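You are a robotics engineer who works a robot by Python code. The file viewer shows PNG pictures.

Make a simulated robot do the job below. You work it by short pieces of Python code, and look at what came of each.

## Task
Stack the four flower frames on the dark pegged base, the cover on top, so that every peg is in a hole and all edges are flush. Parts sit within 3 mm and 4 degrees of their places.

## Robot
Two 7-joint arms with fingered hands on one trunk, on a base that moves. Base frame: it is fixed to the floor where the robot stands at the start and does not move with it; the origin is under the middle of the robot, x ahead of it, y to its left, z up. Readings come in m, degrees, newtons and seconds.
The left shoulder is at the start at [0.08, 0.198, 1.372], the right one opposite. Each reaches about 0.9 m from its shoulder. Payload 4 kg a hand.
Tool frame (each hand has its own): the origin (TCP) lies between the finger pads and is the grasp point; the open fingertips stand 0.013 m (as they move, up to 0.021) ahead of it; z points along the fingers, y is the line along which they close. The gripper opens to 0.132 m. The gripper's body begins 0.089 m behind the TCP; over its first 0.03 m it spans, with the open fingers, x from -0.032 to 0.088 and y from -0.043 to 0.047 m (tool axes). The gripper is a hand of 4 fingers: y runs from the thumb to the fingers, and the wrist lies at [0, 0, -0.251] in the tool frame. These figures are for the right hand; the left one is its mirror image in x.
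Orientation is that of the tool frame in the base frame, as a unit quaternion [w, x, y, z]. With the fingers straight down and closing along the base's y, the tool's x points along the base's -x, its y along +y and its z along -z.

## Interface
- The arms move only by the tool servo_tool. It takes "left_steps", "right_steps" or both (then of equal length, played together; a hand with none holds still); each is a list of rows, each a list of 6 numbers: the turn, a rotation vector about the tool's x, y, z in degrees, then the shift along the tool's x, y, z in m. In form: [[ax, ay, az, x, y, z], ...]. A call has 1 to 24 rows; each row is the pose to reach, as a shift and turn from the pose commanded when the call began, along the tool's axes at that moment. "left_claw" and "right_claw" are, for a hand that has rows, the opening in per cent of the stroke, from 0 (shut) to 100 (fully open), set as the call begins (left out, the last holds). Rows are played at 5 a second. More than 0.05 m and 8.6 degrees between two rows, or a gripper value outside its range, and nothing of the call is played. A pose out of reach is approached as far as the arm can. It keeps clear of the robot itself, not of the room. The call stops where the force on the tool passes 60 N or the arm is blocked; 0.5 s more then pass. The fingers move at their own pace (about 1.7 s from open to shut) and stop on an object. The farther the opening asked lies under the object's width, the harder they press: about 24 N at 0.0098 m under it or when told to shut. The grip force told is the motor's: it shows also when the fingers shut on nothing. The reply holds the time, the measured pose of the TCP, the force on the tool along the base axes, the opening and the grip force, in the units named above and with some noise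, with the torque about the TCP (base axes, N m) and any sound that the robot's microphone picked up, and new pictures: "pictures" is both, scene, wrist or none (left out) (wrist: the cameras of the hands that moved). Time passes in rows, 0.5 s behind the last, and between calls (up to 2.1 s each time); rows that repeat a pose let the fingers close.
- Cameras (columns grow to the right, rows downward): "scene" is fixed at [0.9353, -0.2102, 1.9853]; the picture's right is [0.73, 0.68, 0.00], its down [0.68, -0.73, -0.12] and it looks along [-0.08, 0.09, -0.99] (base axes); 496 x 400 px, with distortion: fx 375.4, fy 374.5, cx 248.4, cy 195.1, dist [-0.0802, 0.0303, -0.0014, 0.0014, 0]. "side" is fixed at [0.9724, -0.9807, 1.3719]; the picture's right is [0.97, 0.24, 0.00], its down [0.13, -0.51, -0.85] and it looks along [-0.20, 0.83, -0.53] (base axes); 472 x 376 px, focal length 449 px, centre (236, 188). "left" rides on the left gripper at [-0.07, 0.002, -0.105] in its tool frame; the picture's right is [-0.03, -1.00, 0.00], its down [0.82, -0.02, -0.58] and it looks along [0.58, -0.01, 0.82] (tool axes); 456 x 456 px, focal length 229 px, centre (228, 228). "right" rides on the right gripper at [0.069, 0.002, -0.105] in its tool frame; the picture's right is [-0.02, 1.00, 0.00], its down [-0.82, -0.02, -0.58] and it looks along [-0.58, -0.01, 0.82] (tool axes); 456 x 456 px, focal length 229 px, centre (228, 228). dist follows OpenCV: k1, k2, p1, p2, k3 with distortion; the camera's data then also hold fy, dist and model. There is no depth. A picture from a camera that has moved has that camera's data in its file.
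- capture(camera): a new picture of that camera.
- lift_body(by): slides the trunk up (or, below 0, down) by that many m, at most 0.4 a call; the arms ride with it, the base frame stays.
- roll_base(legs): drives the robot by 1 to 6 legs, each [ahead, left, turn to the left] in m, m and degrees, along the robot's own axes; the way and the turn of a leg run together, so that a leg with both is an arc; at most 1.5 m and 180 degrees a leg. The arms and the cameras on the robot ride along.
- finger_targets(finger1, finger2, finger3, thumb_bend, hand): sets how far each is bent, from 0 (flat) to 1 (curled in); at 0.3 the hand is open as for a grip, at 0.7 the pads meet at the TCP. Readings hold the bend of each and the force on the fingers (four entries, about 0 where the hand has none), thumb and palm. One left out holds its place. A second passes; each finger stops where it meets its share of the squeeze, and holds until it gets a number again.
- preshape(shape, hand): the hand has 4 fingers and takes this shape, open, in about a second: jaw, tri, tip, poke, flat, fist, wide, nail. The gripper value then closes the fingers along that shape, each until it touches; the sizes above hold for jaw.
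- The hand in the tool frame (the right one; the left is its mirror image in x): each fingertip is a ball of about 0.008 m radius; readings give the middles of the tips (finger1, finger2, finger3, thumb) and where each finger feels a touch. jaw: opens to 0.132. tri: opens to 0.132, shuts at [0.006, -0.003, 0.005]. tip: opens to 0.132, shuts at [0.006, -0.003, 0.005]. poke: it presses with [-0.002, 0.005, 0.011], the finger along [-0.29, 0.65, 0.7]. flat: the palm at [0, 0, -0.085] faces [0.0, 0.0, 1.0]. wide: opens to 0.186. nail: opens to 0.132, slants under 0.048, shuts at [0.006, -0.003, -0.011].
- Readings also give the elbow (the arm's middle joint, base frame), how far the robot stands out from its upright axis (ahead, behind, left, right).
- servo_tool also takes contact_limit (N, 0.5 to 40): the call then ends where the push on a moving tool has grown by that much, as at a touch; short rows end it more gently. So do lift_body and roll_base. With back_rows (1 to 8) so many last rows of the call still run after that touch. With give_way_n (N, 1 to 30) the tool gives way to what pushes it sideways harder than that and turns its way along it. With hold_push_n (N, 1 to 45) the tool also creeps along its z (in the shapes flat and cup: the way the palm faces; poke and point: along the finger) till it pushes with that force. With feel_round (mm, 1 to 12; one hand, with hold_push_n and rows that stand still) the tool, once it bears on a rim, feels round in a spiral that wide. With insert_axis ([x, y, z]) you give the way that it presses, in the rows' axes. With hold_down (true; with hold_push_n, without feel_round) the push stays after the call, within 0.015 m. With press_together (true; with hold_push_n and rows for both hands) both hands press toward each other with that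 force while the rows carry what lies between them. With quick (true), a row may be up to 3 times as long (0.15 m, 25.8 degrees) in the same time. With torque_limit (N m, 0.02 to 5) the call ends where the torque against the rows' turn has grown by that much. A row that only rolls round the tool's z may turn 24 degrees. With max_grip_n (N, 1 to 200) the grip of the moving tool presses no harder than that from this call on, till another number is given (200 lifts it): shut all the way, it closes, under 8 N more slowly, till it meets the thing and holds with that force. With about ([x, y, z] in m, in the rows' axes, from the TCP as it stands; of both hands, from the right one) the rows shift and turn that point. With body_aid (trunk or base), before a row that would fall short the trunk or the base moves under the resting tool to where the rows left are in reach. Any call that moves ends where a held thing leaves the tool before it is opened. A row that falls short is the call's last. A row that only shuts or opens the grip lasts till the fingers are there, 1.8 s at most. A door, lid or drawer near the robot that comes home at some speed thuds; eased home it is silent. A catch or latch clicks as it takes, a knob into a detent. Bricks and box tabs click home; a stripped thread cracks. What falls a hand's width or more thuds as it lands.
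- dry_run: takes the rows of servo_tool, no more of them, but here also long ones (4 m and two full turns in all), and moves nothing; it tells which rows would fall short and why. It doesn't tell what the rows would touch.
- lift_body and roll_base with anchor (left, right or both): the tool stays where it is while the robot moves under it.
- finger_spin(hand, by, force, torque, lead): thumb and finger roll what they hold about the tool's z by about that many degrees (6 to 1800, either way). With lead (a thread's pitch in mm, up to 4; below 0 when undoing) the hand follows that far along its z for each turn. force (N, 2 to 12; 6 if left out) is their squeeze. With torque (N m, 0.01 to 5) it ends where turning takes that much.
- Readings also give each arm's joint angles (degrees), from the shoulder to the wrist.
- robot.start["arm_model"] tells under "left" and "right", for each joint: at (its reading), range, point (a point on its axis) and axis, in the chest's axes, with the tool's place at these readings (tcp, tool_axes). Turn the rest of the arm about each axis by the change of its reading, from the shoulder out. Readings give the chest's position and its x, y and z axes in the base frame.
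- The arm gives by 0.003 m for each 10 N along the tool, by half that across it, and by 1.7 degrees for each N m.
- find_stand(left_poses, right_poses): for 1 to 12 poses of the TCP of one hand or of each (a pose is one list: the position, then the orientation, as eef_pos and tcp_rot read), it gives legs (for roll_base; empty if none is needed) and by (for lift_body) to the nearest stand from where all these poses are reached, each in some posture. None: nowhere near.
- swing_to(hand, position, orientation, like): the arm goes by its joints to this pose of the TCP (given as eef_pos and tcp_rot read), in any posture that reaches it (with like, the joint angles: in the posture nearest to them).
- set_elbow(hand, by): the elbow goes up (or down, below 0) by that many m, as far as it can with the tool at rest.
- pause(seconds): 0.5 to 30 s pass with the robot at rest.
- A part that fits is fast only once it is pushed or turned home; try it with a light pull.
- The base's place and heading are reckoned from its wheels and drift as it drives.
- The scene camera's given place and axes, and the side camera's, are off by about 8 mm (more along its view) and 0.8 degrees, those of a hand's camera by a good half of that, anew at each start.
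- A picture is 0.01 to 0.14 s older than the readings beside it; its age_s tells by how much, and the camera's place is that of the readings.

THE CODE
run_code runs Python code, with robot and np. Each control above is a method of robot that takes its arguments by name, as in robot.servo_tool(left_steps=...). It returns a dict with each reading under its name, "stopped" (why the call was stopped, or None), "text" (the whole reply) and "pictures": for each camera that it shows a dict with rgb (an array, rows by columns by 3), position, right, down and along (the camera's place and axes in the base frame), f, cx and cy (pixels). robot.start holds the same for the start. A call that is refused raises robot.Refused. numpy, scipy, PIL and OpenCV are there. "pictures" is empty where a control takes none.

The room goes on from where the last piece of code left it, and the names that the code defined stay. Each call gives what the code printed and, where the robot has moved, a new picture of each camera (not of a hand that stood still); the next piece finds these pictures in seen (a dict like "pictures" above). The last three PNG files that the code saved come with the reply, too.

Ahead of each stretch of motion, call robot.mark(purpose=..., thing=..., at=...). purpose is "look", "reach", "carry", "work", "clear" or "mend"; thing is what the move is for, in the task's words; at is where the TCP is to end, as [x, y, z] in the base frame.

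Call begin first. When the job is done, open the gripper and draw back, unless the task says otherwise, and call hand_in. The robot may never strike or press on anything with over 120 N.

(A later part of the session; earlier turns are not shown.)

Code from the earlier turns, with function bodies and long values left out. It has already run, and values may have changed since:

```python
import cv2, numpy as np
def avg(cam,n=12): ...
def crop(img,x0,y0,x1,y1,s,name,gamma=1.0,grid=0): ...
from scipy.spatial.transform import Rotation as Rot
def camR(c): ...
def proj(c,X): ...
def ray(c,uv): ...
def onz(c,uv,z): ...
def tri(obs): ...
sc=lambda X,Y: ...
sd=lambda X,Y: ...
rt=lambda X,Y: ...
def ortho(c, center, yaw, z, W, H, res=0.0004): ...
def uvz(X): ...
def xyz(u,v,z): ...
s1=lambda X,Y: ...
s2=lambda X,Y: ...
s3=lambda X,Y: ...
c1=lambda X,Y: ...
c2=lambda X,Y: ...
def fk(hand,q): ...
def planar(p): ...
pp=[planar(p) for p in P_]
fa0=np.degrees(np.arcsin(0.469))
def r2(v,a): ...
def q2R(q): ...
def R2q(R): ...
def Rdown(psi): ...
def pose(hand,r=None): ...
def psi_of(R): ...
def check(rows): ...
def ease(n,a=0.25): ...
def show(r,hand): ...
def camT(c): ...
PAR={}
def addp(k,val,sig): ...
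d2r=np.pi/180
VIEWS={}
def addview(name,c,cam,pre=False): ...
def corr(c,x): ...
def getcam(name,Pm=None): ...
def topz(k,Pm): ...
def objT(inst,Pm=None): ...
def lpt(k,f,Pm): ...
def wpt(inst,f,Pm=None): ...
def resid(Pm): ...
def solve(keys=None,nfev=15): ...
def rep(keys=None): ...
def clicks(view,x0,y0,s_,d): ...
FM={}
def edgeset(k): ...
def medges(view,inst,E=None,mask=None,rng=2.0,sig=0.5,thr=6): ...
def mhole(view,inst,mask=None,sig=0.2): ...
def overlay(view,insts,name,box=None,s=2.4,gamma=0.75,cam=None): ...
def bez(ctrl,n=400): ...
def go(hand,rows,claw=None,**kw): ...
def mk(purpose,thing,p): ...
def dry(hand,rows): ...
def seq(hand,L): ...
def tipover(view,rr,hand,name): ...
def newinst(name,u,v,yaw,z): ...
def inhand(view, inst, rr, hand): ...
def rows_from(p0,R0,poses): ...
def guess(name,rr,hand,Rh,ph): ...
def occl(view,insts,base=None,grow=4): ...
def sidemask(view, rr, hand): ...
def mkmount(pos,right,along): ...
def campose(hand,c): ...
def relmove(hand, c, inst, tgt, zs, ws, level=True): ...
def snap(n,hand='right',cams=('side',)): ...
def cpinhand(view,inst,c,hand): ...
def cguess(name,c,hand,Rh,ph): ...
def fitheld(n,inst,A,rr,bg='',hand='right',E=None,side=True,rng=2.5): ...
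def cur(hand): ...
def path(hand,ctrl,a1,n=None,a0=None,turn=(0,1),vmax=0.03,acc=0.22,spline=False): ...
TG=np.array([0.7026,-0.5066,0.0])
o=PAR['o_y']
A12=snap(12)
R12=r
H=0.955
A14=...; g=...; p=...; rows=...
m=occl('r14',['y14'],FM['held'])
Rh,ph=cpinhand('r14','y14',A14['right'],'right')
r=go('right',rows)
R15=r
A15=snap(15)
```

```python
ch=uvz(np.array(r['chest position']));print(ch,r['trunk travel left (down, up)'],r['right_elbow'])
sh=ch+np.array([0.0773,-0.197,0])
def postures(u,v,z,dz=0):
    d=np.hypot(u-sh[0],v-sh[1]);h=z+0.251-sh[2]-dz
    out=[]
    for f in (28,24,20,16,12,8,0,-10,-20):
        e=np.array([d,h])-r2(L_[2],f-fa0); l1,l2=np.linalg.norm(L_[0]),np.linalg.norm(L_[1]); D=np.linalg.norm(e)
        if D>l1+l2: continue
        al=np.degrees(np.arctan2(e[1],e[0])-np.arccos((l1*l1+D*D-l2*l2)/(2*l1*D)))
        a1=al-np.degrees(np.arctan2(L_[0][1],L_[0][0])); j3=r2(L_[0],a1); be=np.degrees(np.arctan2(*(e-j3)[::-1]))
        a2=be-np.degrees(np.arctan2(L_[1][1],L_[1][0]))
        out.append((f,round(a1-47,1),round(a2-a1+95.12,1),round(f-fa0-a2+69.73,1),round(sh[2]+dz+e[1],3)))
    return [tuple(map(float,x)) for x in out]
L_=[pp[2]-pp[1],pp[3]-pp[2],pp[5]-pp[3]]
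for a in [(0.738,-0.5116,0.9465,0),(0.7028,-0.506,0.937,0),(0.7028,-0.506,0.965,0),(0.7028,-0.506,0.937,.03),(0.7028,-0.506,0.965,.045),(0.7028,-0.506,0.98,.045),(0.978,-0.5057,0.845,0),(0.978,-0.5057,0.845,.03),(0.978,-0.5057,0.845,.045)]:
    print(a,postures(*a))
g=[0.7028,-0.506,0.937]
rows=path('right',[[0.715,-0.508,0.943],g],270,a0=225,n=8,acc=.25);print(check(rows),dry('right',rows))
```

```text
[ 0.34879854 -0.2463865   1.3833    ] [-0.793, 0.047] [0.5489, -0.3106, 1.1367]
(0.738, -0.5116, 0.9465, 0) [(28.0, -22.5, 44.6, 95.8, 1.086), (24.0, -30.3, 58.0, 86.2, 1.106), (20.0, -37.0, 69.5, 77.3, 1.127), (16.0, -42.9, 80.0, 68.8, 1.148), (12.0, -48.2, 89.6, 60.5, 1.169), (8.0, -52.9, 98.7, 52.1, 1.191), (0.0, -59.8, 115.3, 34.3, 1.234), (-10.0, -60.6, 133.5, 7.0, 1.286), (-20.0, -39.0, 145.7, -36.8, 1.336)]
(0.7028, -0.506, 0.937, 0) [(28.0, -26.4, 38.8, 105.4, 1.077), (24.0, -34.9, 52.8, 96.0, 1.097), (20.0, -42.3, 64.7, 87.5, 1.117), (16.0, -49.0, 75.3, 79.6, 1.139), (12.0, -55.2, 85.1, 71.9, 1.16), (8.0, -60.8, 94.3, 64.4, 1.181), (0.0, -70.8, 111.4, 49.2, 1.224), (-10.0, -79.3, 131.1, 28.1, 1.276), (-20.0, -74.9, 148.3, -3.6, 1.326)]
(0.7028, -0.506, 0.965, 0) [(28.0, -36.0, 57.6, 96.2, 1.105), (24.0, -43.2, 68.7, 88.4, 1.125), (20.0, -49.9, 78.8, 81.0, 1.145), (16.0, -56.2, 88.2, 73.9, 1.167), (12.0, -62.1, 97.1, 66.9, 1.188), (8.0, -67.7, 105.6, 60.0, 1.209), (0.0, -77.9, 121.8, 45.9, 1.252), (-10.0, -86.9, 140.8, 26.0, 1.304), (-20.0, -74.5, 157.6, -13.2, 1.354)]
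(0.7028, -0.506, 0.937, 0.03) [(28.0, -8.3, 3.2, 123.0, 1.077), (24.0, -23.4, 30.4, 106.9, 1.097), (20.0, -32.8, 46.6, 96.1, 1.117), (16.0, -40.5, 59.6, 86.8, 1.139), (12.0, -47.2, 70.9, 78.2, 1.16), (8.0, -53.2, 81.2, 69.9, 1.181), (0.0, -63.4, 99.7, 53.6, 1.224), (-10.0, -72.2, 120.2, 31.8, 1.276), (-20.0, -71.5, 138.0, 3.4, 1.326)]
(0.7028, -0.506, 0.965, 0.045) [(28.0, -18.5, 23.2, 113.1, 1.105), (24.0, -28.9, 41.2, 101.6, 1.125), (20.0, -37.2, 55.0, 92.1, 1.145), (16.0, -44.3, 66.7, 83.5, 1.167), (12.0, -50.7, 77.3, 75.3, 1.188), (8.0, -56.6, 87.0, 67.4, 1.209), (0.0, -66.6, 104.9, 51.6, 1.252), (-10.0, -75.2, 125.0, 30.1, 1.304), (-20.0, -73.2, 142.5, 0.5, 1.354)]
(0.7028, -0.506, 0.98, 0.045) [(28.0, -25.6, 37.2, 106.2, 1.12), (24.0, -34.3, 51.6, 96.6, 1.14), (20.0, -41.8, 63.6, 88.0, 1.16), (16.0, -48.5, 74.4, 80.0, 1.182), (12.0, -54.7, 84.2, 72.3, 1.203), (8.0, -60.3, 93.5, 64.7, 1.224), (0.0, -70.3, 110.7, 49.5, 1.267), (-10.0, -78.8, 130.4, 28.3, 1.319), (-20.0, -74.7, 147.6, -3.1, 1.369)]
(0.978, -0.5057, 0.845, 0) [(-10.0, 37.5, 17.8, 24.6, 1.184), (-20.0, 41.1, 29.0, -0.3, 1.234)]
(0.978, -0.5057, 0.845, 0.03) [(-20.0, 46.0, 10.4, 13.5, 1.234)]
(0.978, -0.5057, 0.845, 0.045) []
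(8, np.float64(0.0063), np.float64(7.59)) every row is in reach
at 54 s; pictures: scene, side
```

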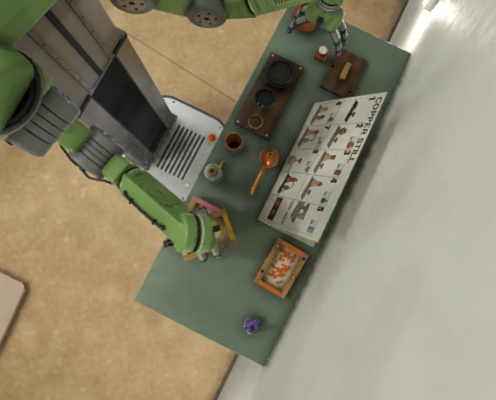

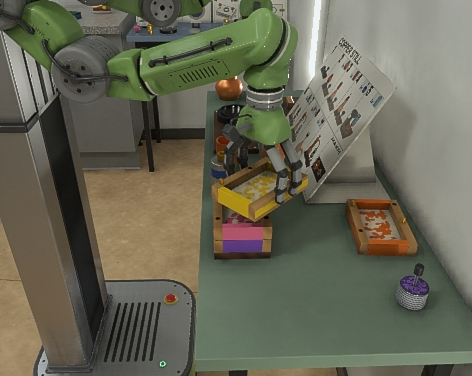

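```python
mk('mend','yellow flower frame',uvz(cur('right')[0]))
r=robot.set_elbow(hand='right',by=-0.04);show(r,'right');print(r['right_elbow'])
g=[0.7028,-0.506,0.937]
rows=path('right',[[0.715,-0.508,0.943],g],270,a0=225,n=8,acc=.25);t=dry('right',rows);print(check(rows),t)
if 'every' in t:
    mk('carry','yellow flower frame',[TG[0],TG[1],0.917])
    r=go('right',rows)
    R16=r;A16=snap(16);cguess('y16',A16['right'],'right',Rh,ph);rep(['o_y16'])
    fitheld(16,'y16',A16,R16,['o'])
    overlay('r16',['y16','o'],'a.png');overlay('side16',['y16','p12'],'b.png',(190,140,300,270),8)
```

```text
t 54.4 stopped None | uvz [ 0.7377 -0.5118  0.9469] psi-16 -135.49 tilt [-0.1  -0.06] F [-0.1, 0.7, -2.2] M [-0.03, 0.0, 0.01] w 0.0963 gf 23.8
  q [12.0, -39.4, 74.0, 74.6, 125.7, 140.5, -21.1] chest [0.4026, -0.1419, 1.3811] tips [[0.0185, 0.0562, 0.0059], [-0.0176, 0.0557, 0.0051], [-0.0181, -0.0571, 0.0055], [0.0185, -0.0568, 0.0044]] ff [21.7, 21.8, 22.0, 0.0, 21.5, 0.0]
  > stops so far: 1
[0.5523, -0.3079, 1.1339]
(8, np.float64(0.0063), np.float64(7.6)) every row is in reach
t 55.4 stopped stopped in row 3 (right hand): the arm was blocked (arm near the robot's body); the commanded pose is now the measured one | uvz [ 0.7343 -0.5121  0.9472] psi-16 -131.83 tilt [-0.29 -0.18] F [-0.1, 0.4, -2.6] M [0.01, 0.01, 0.01] w 0.0963 gf 24.3
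  q [12.0, -40.4, 75.0, 74.3, 125.8, 140.2, -24.6] chest [0.4027, -0.1419, 1.3809] tips [[0.0185, 0.0562, 0.0059], [-0.0176, 0.0557, 0.0051], [-0.0181, -0.0571, 0.0055], [0.0185, -0.0568, 0.0044]] ff [21.8, 21.8, 22.0, 0.0, 21.4, 0.1]
  > right joints allow a turn about the tool's z of: [210.0, 0.0]
  > stops so far: 2
  > stopped in row 3 (right hand): the arm was blocked (arm near the robot's body); the commanded pose is now the measured one
o_y16 [ 7.3568e+02 -5.1529e+02  1.3842e+02  9.5505e+02 -4.0000e-02 -2.2000e-01] +- [0. 0. 0. 0. 0. 0.]
rms 0.6 n 5267
rms 0.6 n 5335
o_y16 [ 7.3591e+02 -5.1501e+02  1.3854e+02  9.5454e+02 -6.0000e-02 -5.0000e-02] +- [0.23 0.35 0.09 0.26 0.09 0.17]
v_r16 [-0.28 -0.02  0.67 -0.04  0.06 -0.06] +- [0.33 0.26 0.37 0.06 0.07 0.08]
at 55 s; pictures: scene, right, side, a.png, b.png
```

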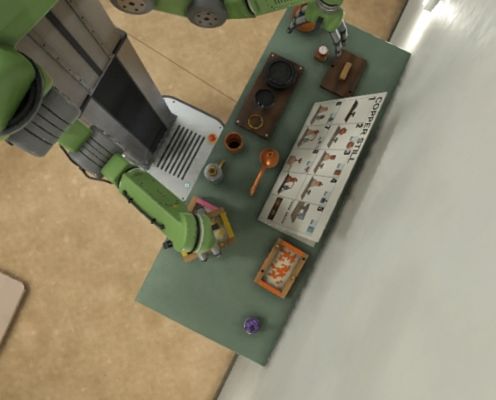

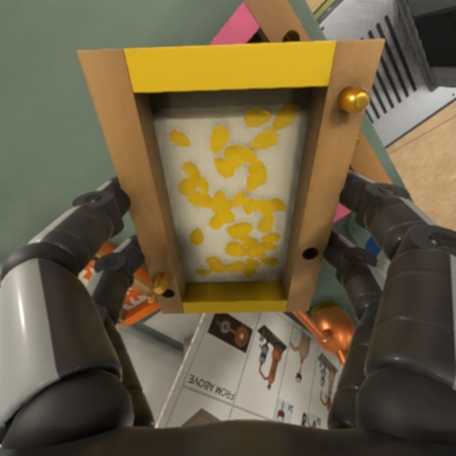

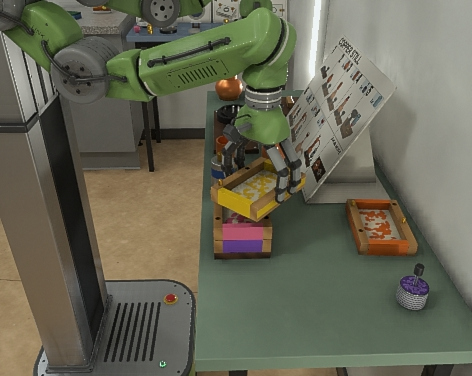

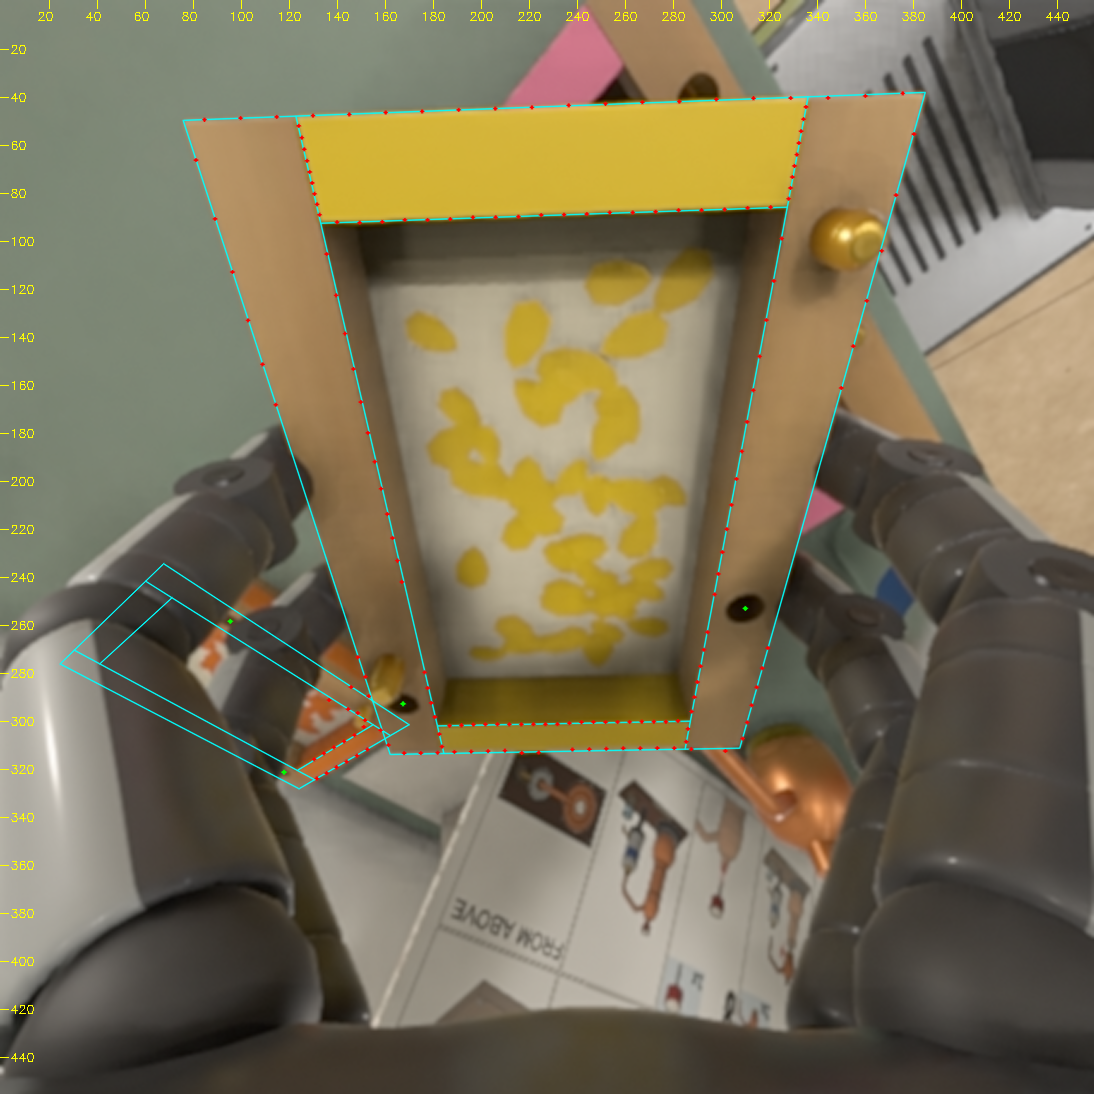

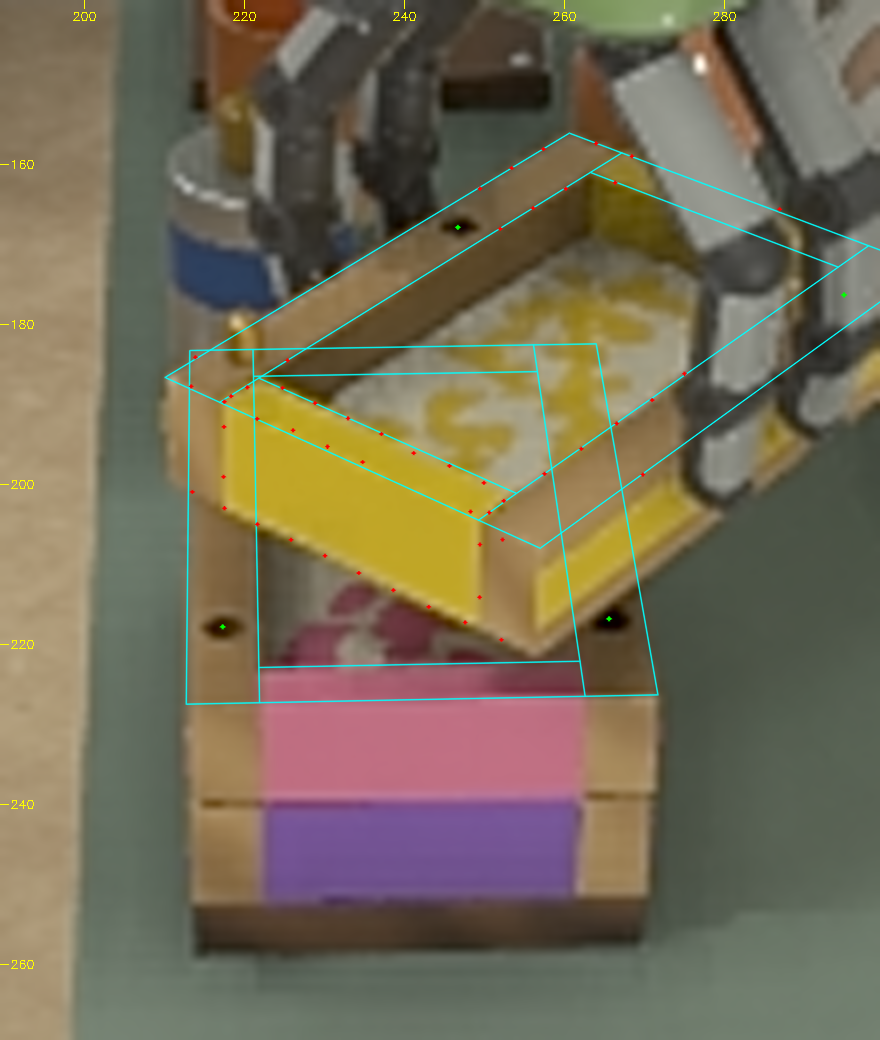

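```python
mk('mend','yellow flower frame',uvz(cur('right')[0]))
r=robot.roll_base(legs=[[0,-0.07,0]],anchor='right');show(r,'right');show(r,'left');print(r['robot x, y, heading'],r['right_elbow'])
R17=r;A17=snap(17);cguess('y17',A17['right'],'right',Rh,ph);rep(['o_y17'])
overlay('r17',['y17','o','p12'],'a.png');overlay('side17',['y17','p12'],'b.png',(190,140,320,270),7)
g=[0.7028,-0.506,0.937]
rows=path('right',[[0.715,-0.508,0.943],g],270,a0=225,n=8,acc=.25);t=dry('right',rows);print(check(rows),t)
```

```text
t 56.6 stopped None | uvz [ 0.7348 -0.5115  0.9478] psi-16 -131.83 tilt [-0.29 -0.18] F [-0.2, -0.3, -2.7] M [0.03, -0.03, 0.03] w 0.0963 gf 23.8
  q [11.3, -40.7, 75.0, 74.7, 125.6, 140.5, -24.1] chest [0.4035, -0.1453, 1.3818] tips [[0.0185, 0.0562, 0.0059], [-0.0176, 0.0557, 0.0051], [-0.0181, -0.0571, 0.0055], [0.0185, -0.0568, 0.0044]] ff [21.7, 21.8, 22.0, 0.0, 21.3, 0.0]
  > stops so far: 2
  > cut short: leg 1
t 56.6 stopped None | uvz [0.7689 0.1067 1.0196] psi-16 -90.47 tilt [-0.32 -0.04] F [1.1, 0.2, -0.2] M [-0.01, -0.03, -0.04] w 0.1319 gf 0.0
  q [25.4, -24.5, 80.7, 61.3, 107.5, 161.9, -98.1] chest [0.4035, -0.1453, 1.3818] tips [[-0.0173, 0.0738, 0.0056], [0.0174, 0.0746, 0.005], [0.018, -0.0741, 0.0046], [-0.0184, -0.0739, 0.0053]] ff [0.0, 0.0, 0.1, 0.2, 0.1, 0.0]
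  > stops so far: 2
  > cut short: leg 1
[0.4014, -0.1479, 16.1] [0.5491, -0.315, 1.1348]
o_y17 [ 7.3418e+02 -5.1406e+02  1.3836e+02  9.5573e+02 -3.0000e-02 -2.5000e-01] +- [0. 0. 0. 0. 0. 0.]
(8, np.float64(0.0056), np.float64(6.98)) every row is in reach
at 57 s; pictures: scene, left, side, a.png, b.png
```

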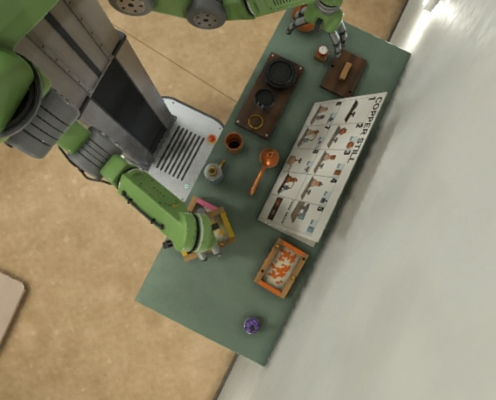

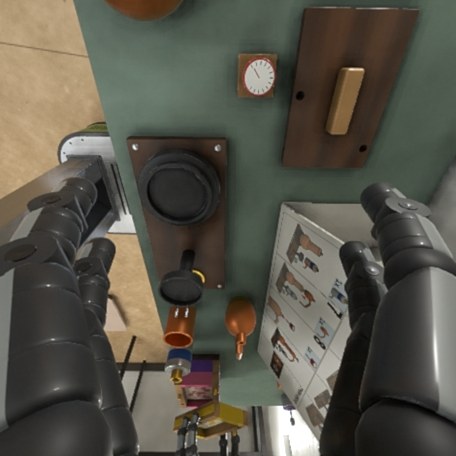

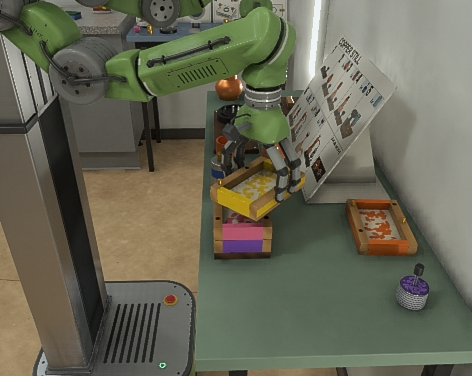

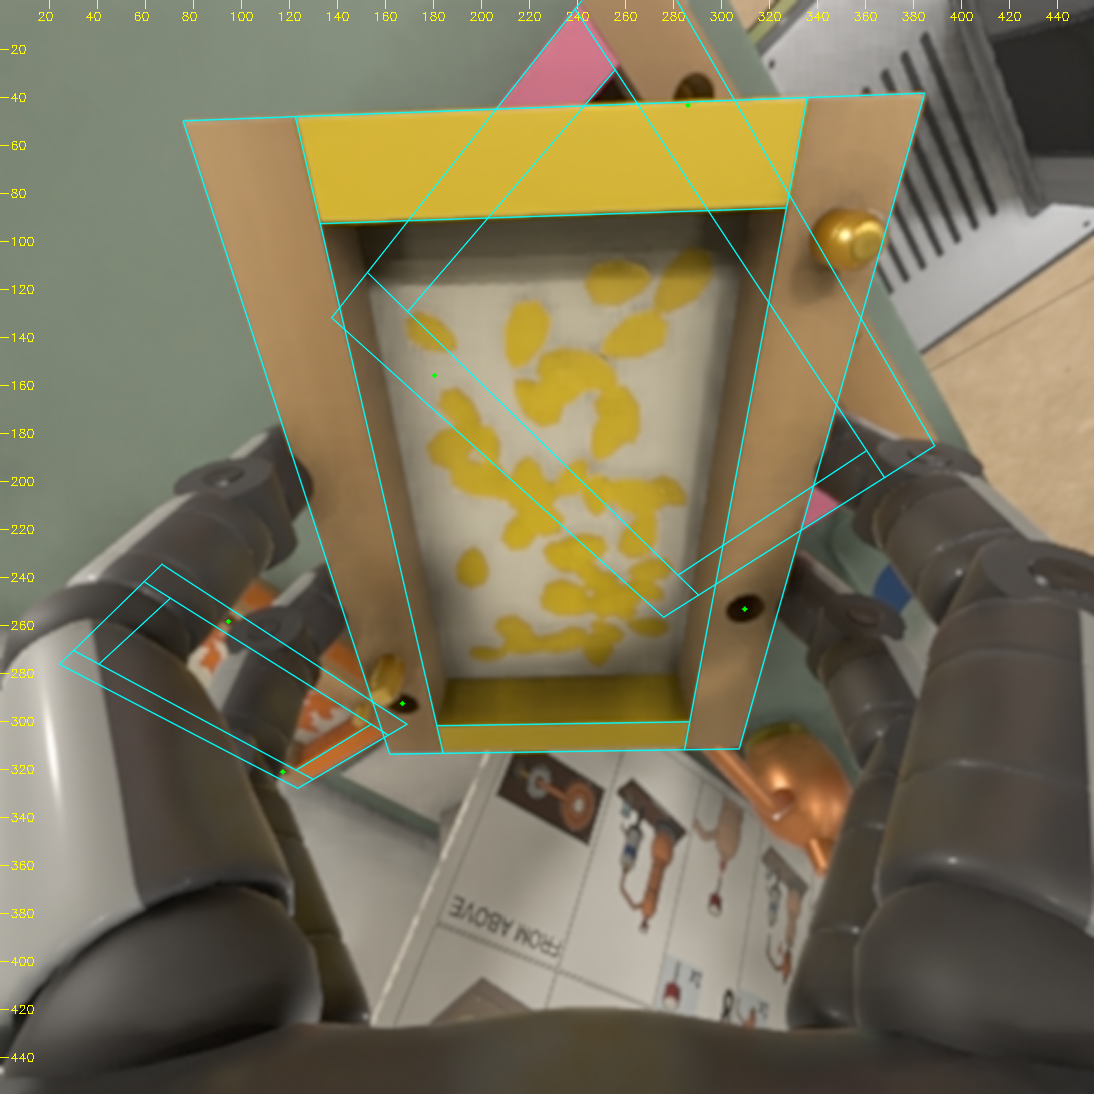

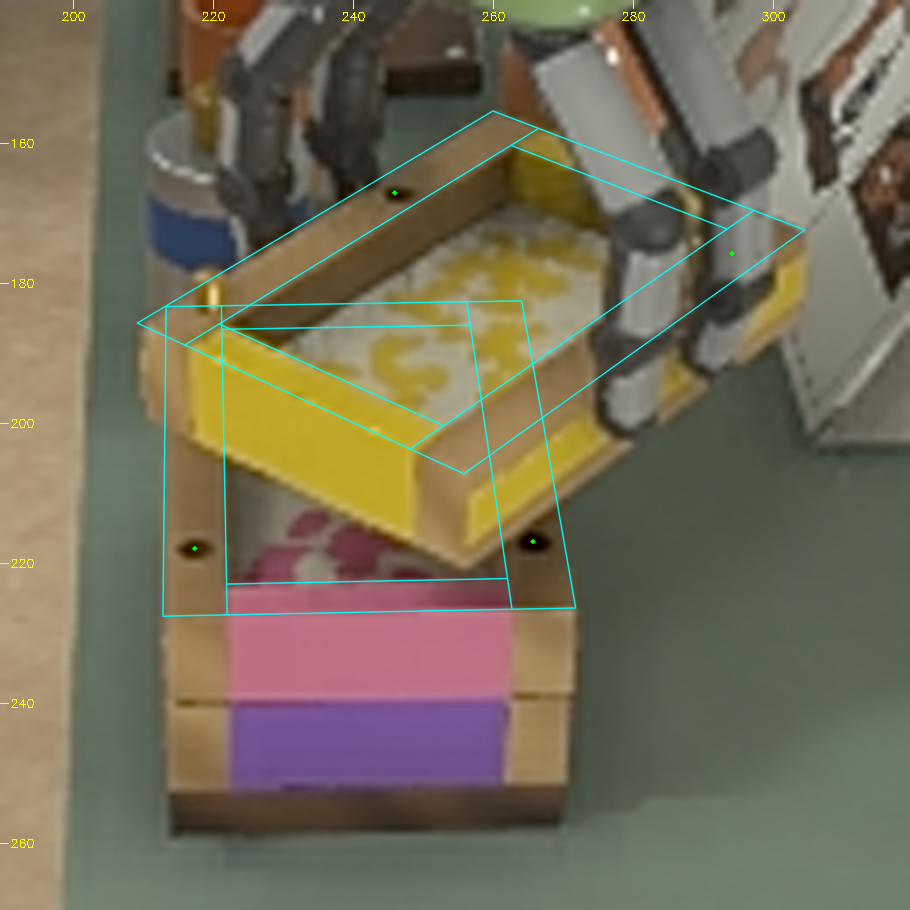

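```python
print(R17['text'])
for L in ([(0.735,-0.50,0.947,-132),(0.735,-0.47,0.947,-132)],[(0.76,-0.512,0.947,-132),(0.78,-0.512,0.947,-132)],[(0.735,-0.512,0.947,-120)],[(0.735,-0.445,0.947,-132),(0.703,-0.44,0.937,-90),(0.703,-0.44,0.915,-90),(0.703,-0.44,0.98,-90),(0.85,-0.44,0.98,-90),(0.978,-0.44,0.845,-94)]):
    print(dry('right',seq('right',L)))
```

```text
clock: 56.6
left_eef_pos: [0.7097, 0.3145, 1.0196]
left_tcp_rot: [0.002, 0.796, -0.605, -0.002]
left_contact_force: [1.1, 0.2, -0.2]
left_ft_torque: [-0.01, -0.03, -0.04]
left_grip_width: 0.1319
left_gripper_force: 0.0
left_shape: jaw
left_bend: [0.3, 0.3, 0.3, 0.3]
left_finger forces: [0.0, 0.0, 0.1, 0.2, 0.1, 0.0]
left_fingertips: [[-0.0173, 0.0738, 0.0056], [0.0174, 0.0746, 0.005], [0.018, -0.0741, 0.0046], [-0.0184, -0.0739, 0.0053]]
left_joint angles: [25.4, -24.5, 80.7, 61.3, 107.5, 161.9, -98.1]
left_elbow: [0.4937, 0.1262, 1.1625]
right_eef_pos: [0.8473, -0.2892, 0.9478]
right_tcp_rot: [-0.003, -0.531, 0.847, 0.0]
right_contact_force: [-0.2, -0.3, -2.7]
right_ft_torque: [0.03, -0.03, 0.03]
right_grip_width: 0.0963
right_gripper_force: 23.8
right_shape: jaw
right_bend: [0.41, 0.41, 0.4, 0.41]
right_finger forces: [21.7, 21.8, 22.0, 0.0, 21.3, 0.0]
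right_fingertips: [[0.0185, 0.0562, 0.0059], [-0.0176, 0.0557, 0.0051], [-0.0181, -0.0571, 0.0055], [0.0185, -0.0568, 0.0044]]
right_touch: [[0.0178, 0.0516, 0.0051], [-0.0177, 0.0511, 0.0049], [-0.0179, -0.0528, 0.0047], [0.0181, -0.0532, 0.0043]]
right_joint angles: [11.3, -40.7, 75.0, 74.7, 125.6, 140.5, -24.1]
right_elbow: [0.5491, -0.315, 1.1348]
trunk travel left (down, up): [-0.79, 0.05]
robot x, y, heading: [0.4014, -0.1479, 16.1]
stands out: [0.505, 0.275, 0.455, 0.335]
chest position: [0.4035, -0.1453, 1.3818]
chest axes: [[0.9625, 0.2714, -0.0015], [-0.2714, 0.9625, -0.0007], [0.0012, 0.0011, 1.0]]
stops so far: 2
cut short: leg 1
every row is in reach
every row is in reach
every row is in reach
every row is in reach
at 57 s; pictures: scene, side
```

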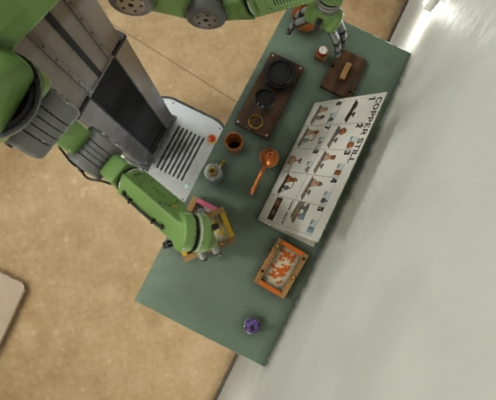

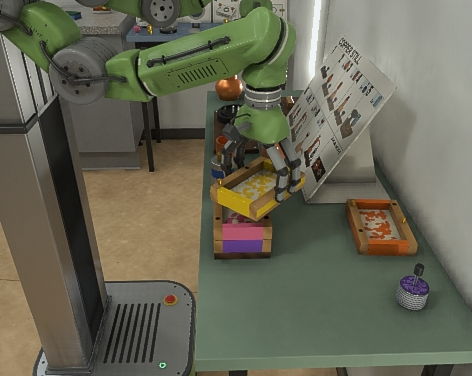

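```python
mk('mend','yellow flower frame',uvz(cur('right')[0])+np.array([0,-.065,0]))
r=robot.roll_base(legs=[[0,-0.065,0]]);show(r,'right');print(r['robot x, y, heading'],r['right_elbow'],uvz(np.array(r['chest position'])))
R18=r;A18=snap(18);cguess('y18',A18['right'],'right',Rh,ph);rep(['o_y18'])
overlay('r18',['y18','o','p12'],'a.png');overlay('side18',['y18','p12'],'b.png',(190,140,320,270),7)
```

```text
t 58.9 stopped None | uvz [ 0.7334 -0.5822  0.9465] psi-16 -131.83 tilt [-0.32  0.07] F [-0.2, 0.2, -2.3] M [0.06, 0.02, 0.01] w 0.0962 gf 24.5
  q [11.3, -40.1, 74.3, 75.6, 124.4, 142.1, -25.3] chest [0.4236, -0.2131, 1.378] tips [[0.0175, 0.0564, 0.0052], [-0.0176, 0.0557, 0.0051], [-0.0181, -0.0571, 0.0055], [0.0179, -0.0564, 0.0062]] ff [21.9, 22.2, 22.6, 0.0, 21.6, 0.0]
  > stops so far: 2
[0.4218, -0.2103, 15.5] [0.5668, -0.3782, 1.1291] [ 0.34845213 -0.32160485  1.378     ]
o_y18 [ 7.3578e+02 -5.8324e+02  1.3831e+02  9.5444e+02 -3.0000e-01 -4.7000e-01] +- [0. 0. 0. 0. 0. 0.]
at 59 s; pictures: scene, right, left, side, a.png, b.png
```

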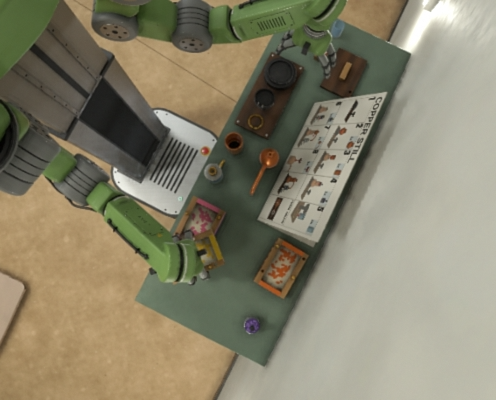

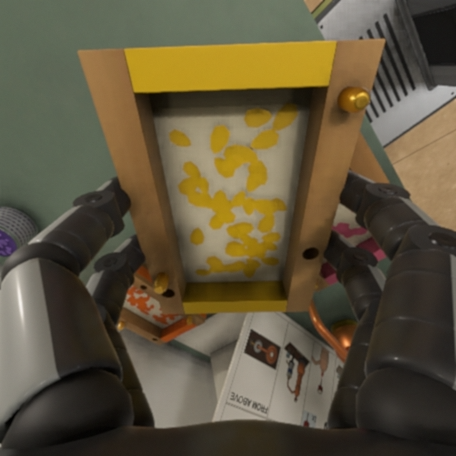

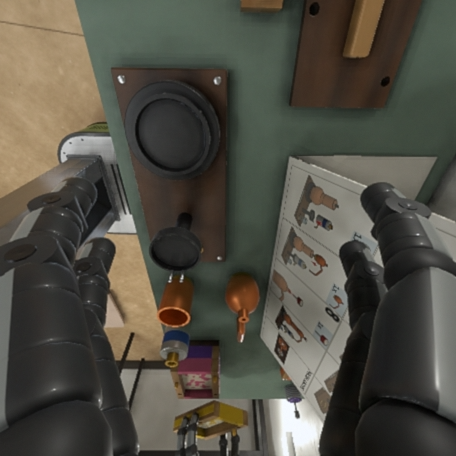

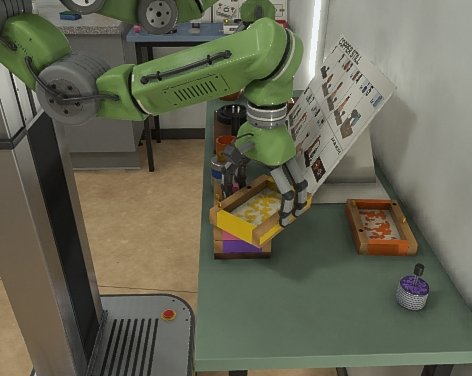

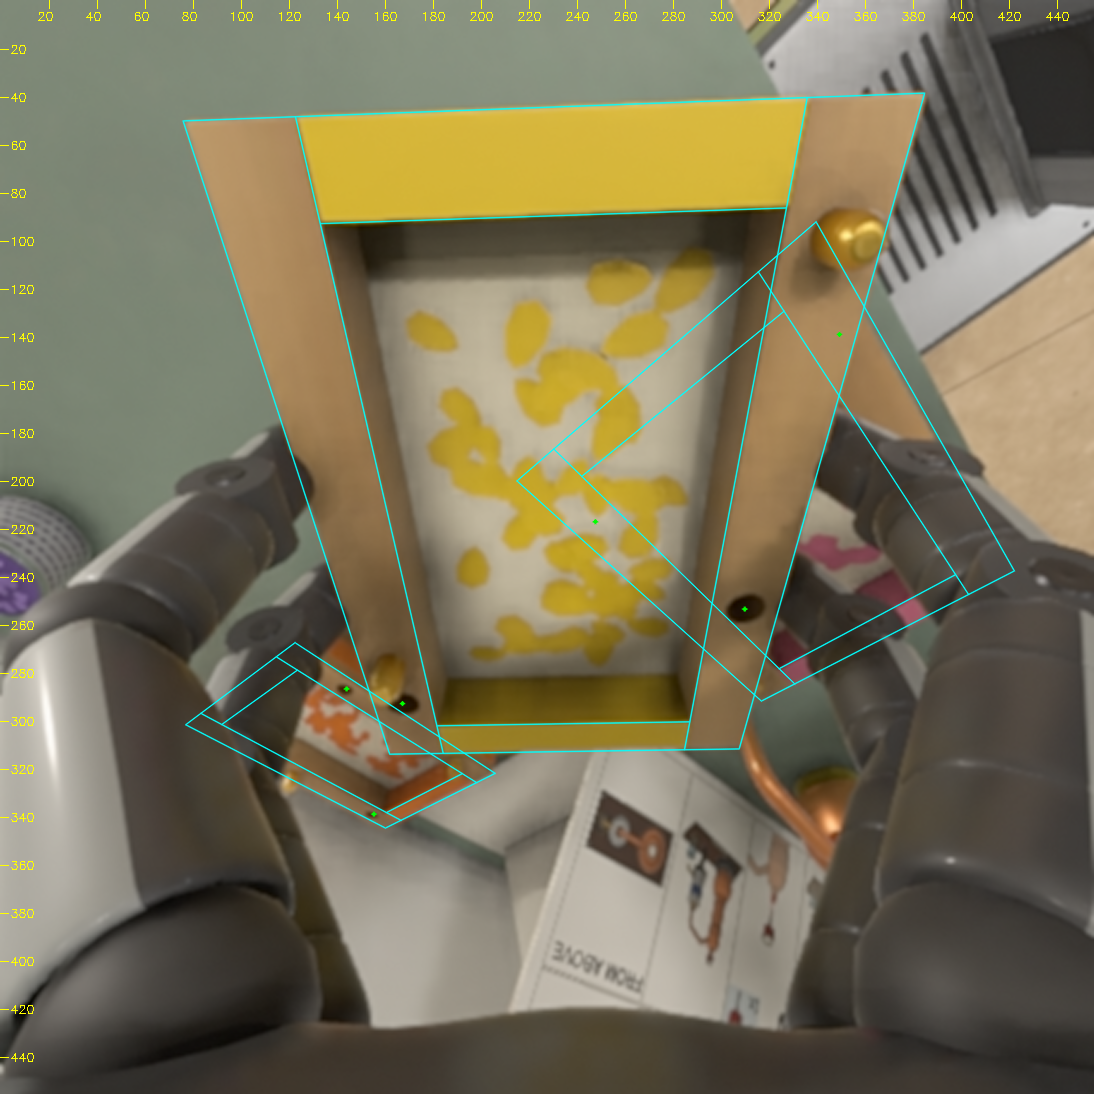

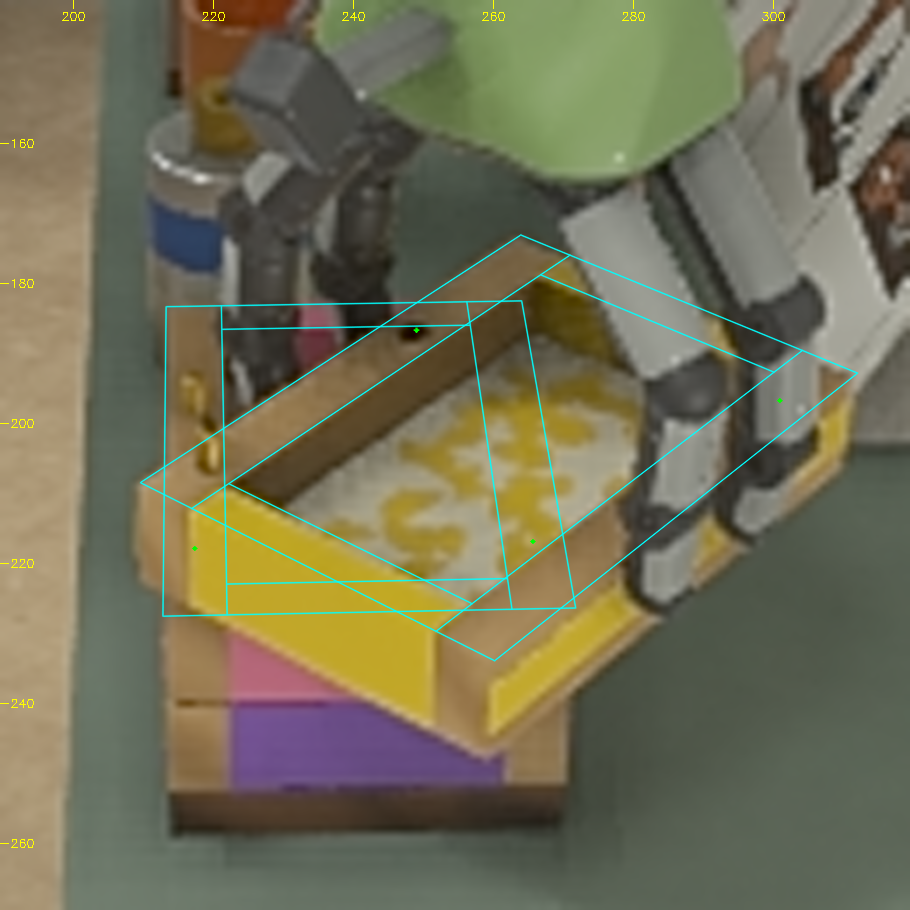

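```python
addp('odo2',np.zeros(3),[.003,.003,.3*d2r])
def getcam(name,Pm=None):
    Pm=Pm or PAR; V=VIEWS[name]; x=Pm['c_'+V['cam']].copy()
    if 'v_'+name in Pm: x=x+Pm['v_'+name]
    c=corr(V['c'],x)
    key='odo' if V['pre'] is True else V['pre']
    if key:
        o=Pm[key]; Rz=Rot.from_rotvec([0,0,o[2]]).as_matrix(); c0=np.array([.35,-.25,0]) if key=='odo' else np.array([.7,-.5,0])
        c['position']=Rz@(c['position']-c0)+c0+[o[0],o[1],0]
        for a in('right','down','along'): c[a]=Rz@c[a]
    return c
def snap(n,hand='right',cams=('side',)):
    A={c:avg(c,8) for c in (hand,)+tuple(cams)}
    addview(hand[0]+str(n),A[hand],hand,'odo2')
    for c in cams: addview(c+str(n),A[c],c)
    return A
VIEWS['r18']['pre']='odo2'
fitheld(18,'y18',A18,R18,['o','p12'])
solve(['odo2','o_y18','v_r18']);rep(['odo2','o_y18','v_r18'])
g=[0.7028-PAR['odo2'][0],-0.506-PAR['odo2'][1],0.937]
rows=path('right',[[0.74,-0.54,0.947],[0.73,-0.51,0.945],g],270,a0=228,n=12,turn=(.2,1),acc=.25);t=dry('right',rows);print(check(rows),t)
if 'every' in t:
    mk('carry','yellow flower frame',[TG[0],TG[1],0.917])
    r=go('right',rows)
    R19=r;A19=snap(19);cguess('y19',A19['right'],'right',Rh,ph);PAR['o_y19'][:3]+=PAR['odo2'];rep(['o_y19'])
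    fitheld(19,'y19',A19,R19,['o'])
    overlay('r19',['y19','o'],'a.png');overlay('side19',['y19','p12'],'b.png',(190,140,300,270),8)
```

```text
rms 0.6 n 5496
rms 0.61 n 5599
o_y18 [ 7.3490e+02 -5.8320e+02  1.3846e+02  9.5406e+02 -3.6000e-01 -3.9000e-01] +- [0.14 0.25 0.07 0.2  0.08 0.16]
v_r18 [ 0.03 -0.69  0.01 -0.03  0.16 -0.04] +- [0.3  0.22 0.22 0.04 0.06 0.06]
rms 0.61 n 5599
odo2 [-0.67 -0.72  3.03] +- [0.57 0.63 1.97]
o_y18 [ 7.3493e+02 -5.8351e+02  1.3852e+02  9.5420e+02 -3.6000e-01 -3.9000e-01] +- [0.16 0.33 0.08 0.23 0.08 0.16]
v_r18 [-0.   -0.18  0.21 -0.03  0.11  0.06] +- [0.49 0.43 0.35 0.05 0.08 0.09]
(12, np.float64(0.0103), np.float64(5.83)) every row is in reach
t 61.6 stopped None | uvz [ 0.7021 -0.4998  0.9377] psi-16 -90.06 tilt [ 0.02 -0.16] F [0.9, -0.1, -2.4] M [0.01, -0.01, -0.03] w 0.0962 gf 24.4
  q [-3.3, -50.3, 75.5, 82.5, 127.8, 137.3, -48.9] chest [0.4209, -0.2081, 1.3748] tips [[0.0175, 0.0564, 0.0052], [-0.0176, 0.0557, 0.0051], [-0.0181, -0.0571, 0.0055], [0.0179, -0.0564, 0.0062]] ff [22.0, 22.2, 22.7, 0.0, 21.5, 0.0]
  > right joints allow a turn about the tool's z of: [240.0, -130.0]
  > stops so far: 2
o_y19 [ 7.0508e+02 -5.0263e+02 -1.7969e+02  9.4513e+02 -1.8000e-01  6.0000e-02] +- [0. 0. 0. 0. 0. 0.]
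rms 0.61 n 5757
rms 0.61 n 5815
o_y19 [ 7.0418e+02 -5.0265e+02 -1.7971e+02  9.4478e+02 -2.3000e-01  2.1000e-01] +- [0.23 0.43 0.1  0.29 0.11 0.17]
v_r19 [ 0.41 -0.13  0.26  0.03  0.1   0.06] +- [0.27 0.29 0.43 0.09 0.07 0.09]
at 62 s; pictures: scene, right, left, side, a.png, b.png
```

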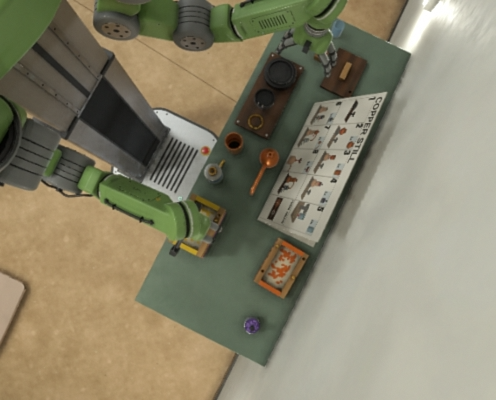

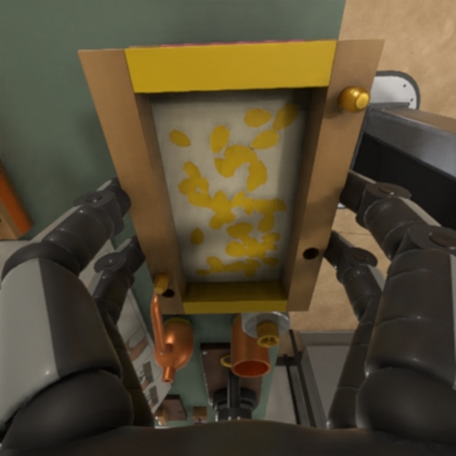

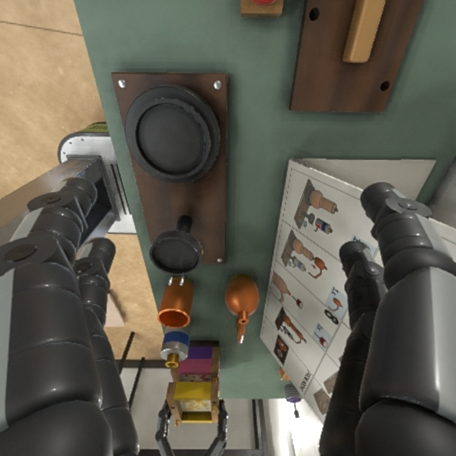

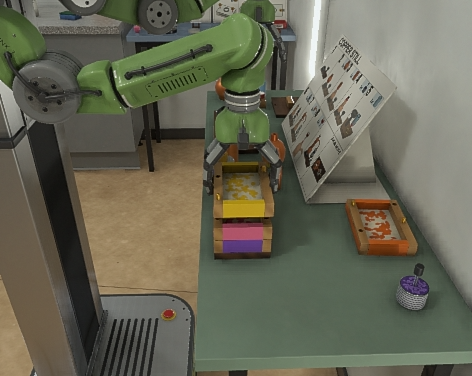

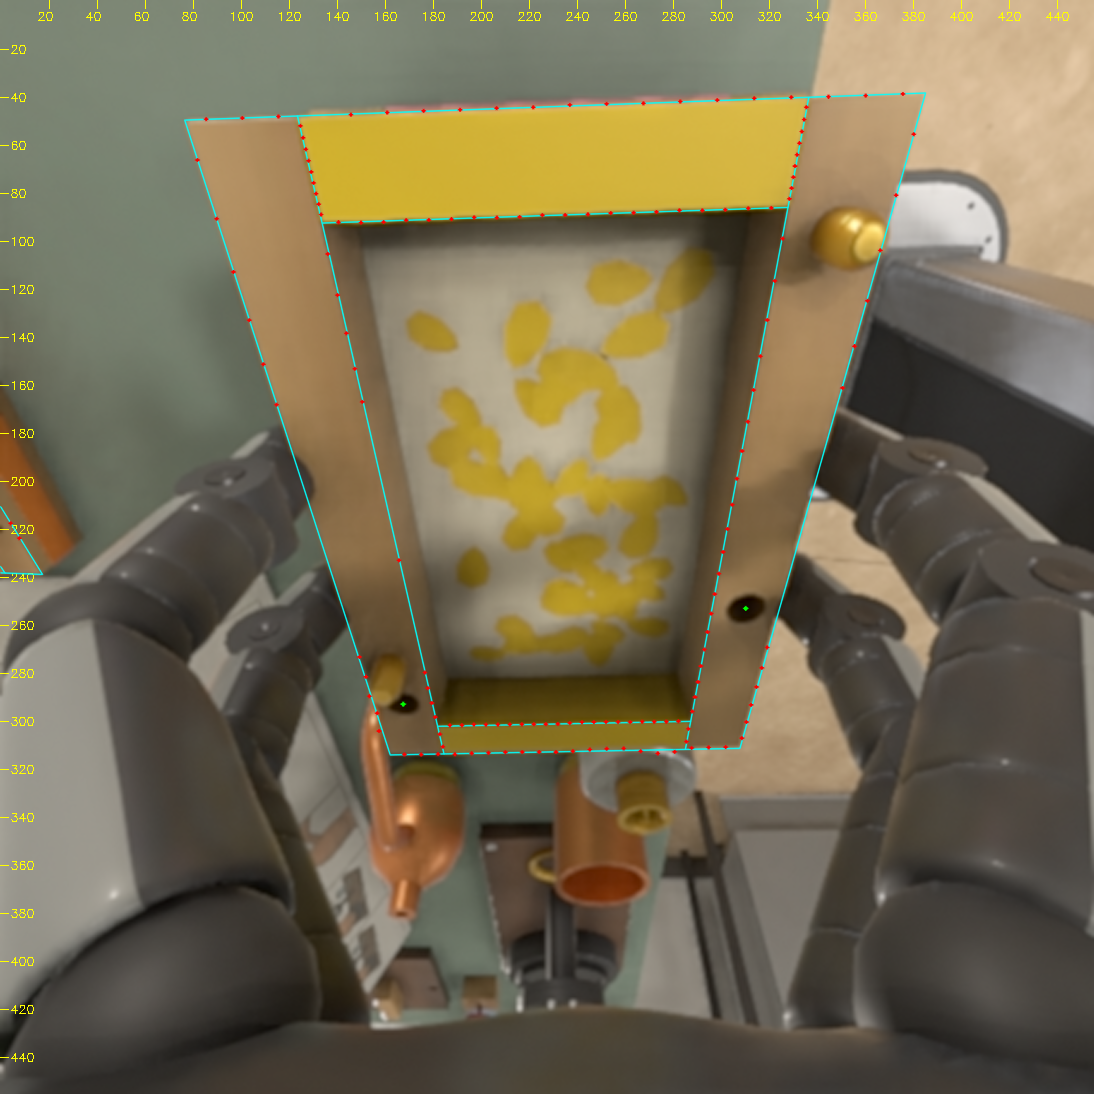

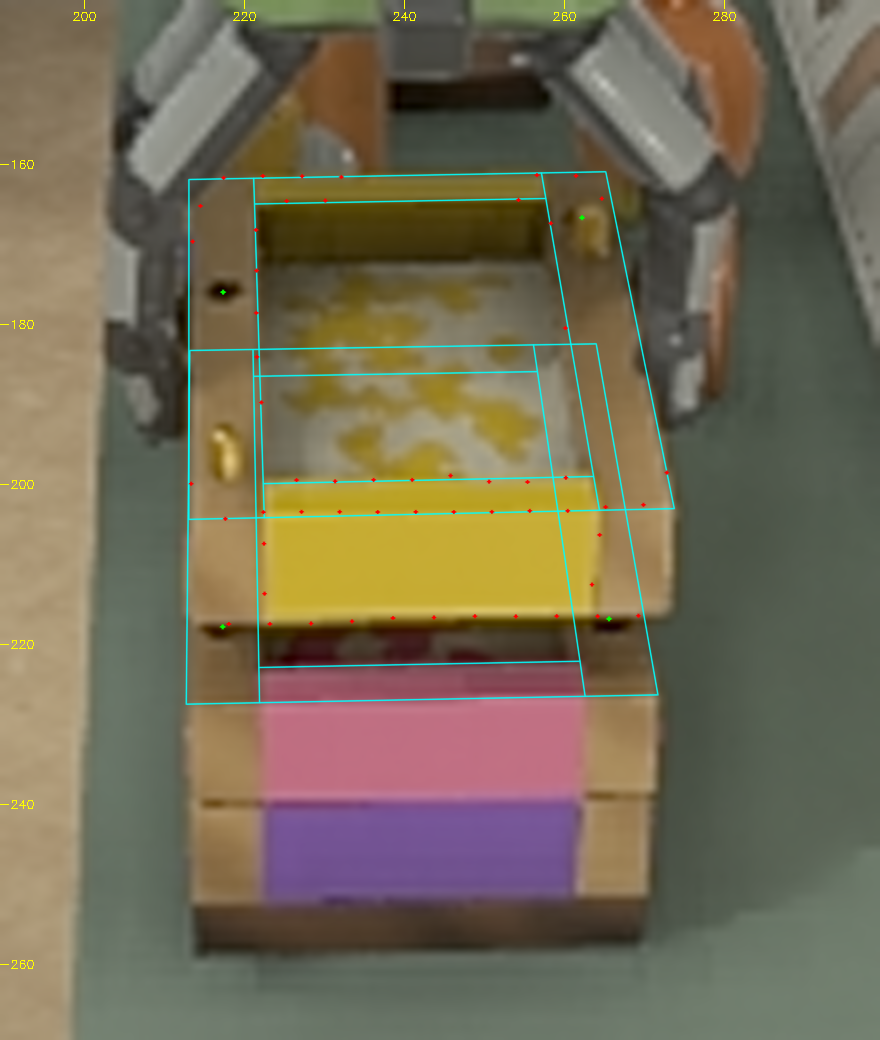

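```python
overlay('r19',['p12'],'a.png',(100,25,220,70),9)
overlay('r19',['p12'],'b.png',(240,25,360,70),9)
rep(['o_p12','o_p11','o_v8','o_b'])
```

```text
o_p12 [ 7.0302e+02 -5.0540e+02 -0.0000e+00  8.9693e+02 -1.4000e-01 -1.2000e-01] +- [0.18 0.18 0.1  0.24 0.15 0.16]
o_p11 [ 7.0287e+02 -5.0575e+02  1.8000e-01  8.9696e+02 -2.1000e-01 -2.0000e-01] +- [0.17 0.17 0.09 0.23 0.1  0.15]
o_v8 [ 7.0266e+02 -5.0638e+02  1.7995e+02  8.6870e+02 -2.0000e-01  4.5000e-01] +- [0.14 0.17 0.06 0.16 0.09 0.19]
o_b [ 7.0259e+02 -5.0686e+02  5.0000e-02] +- [0.41 0.42 0.17]
at 62 s; pictures: a.png, b.png
```

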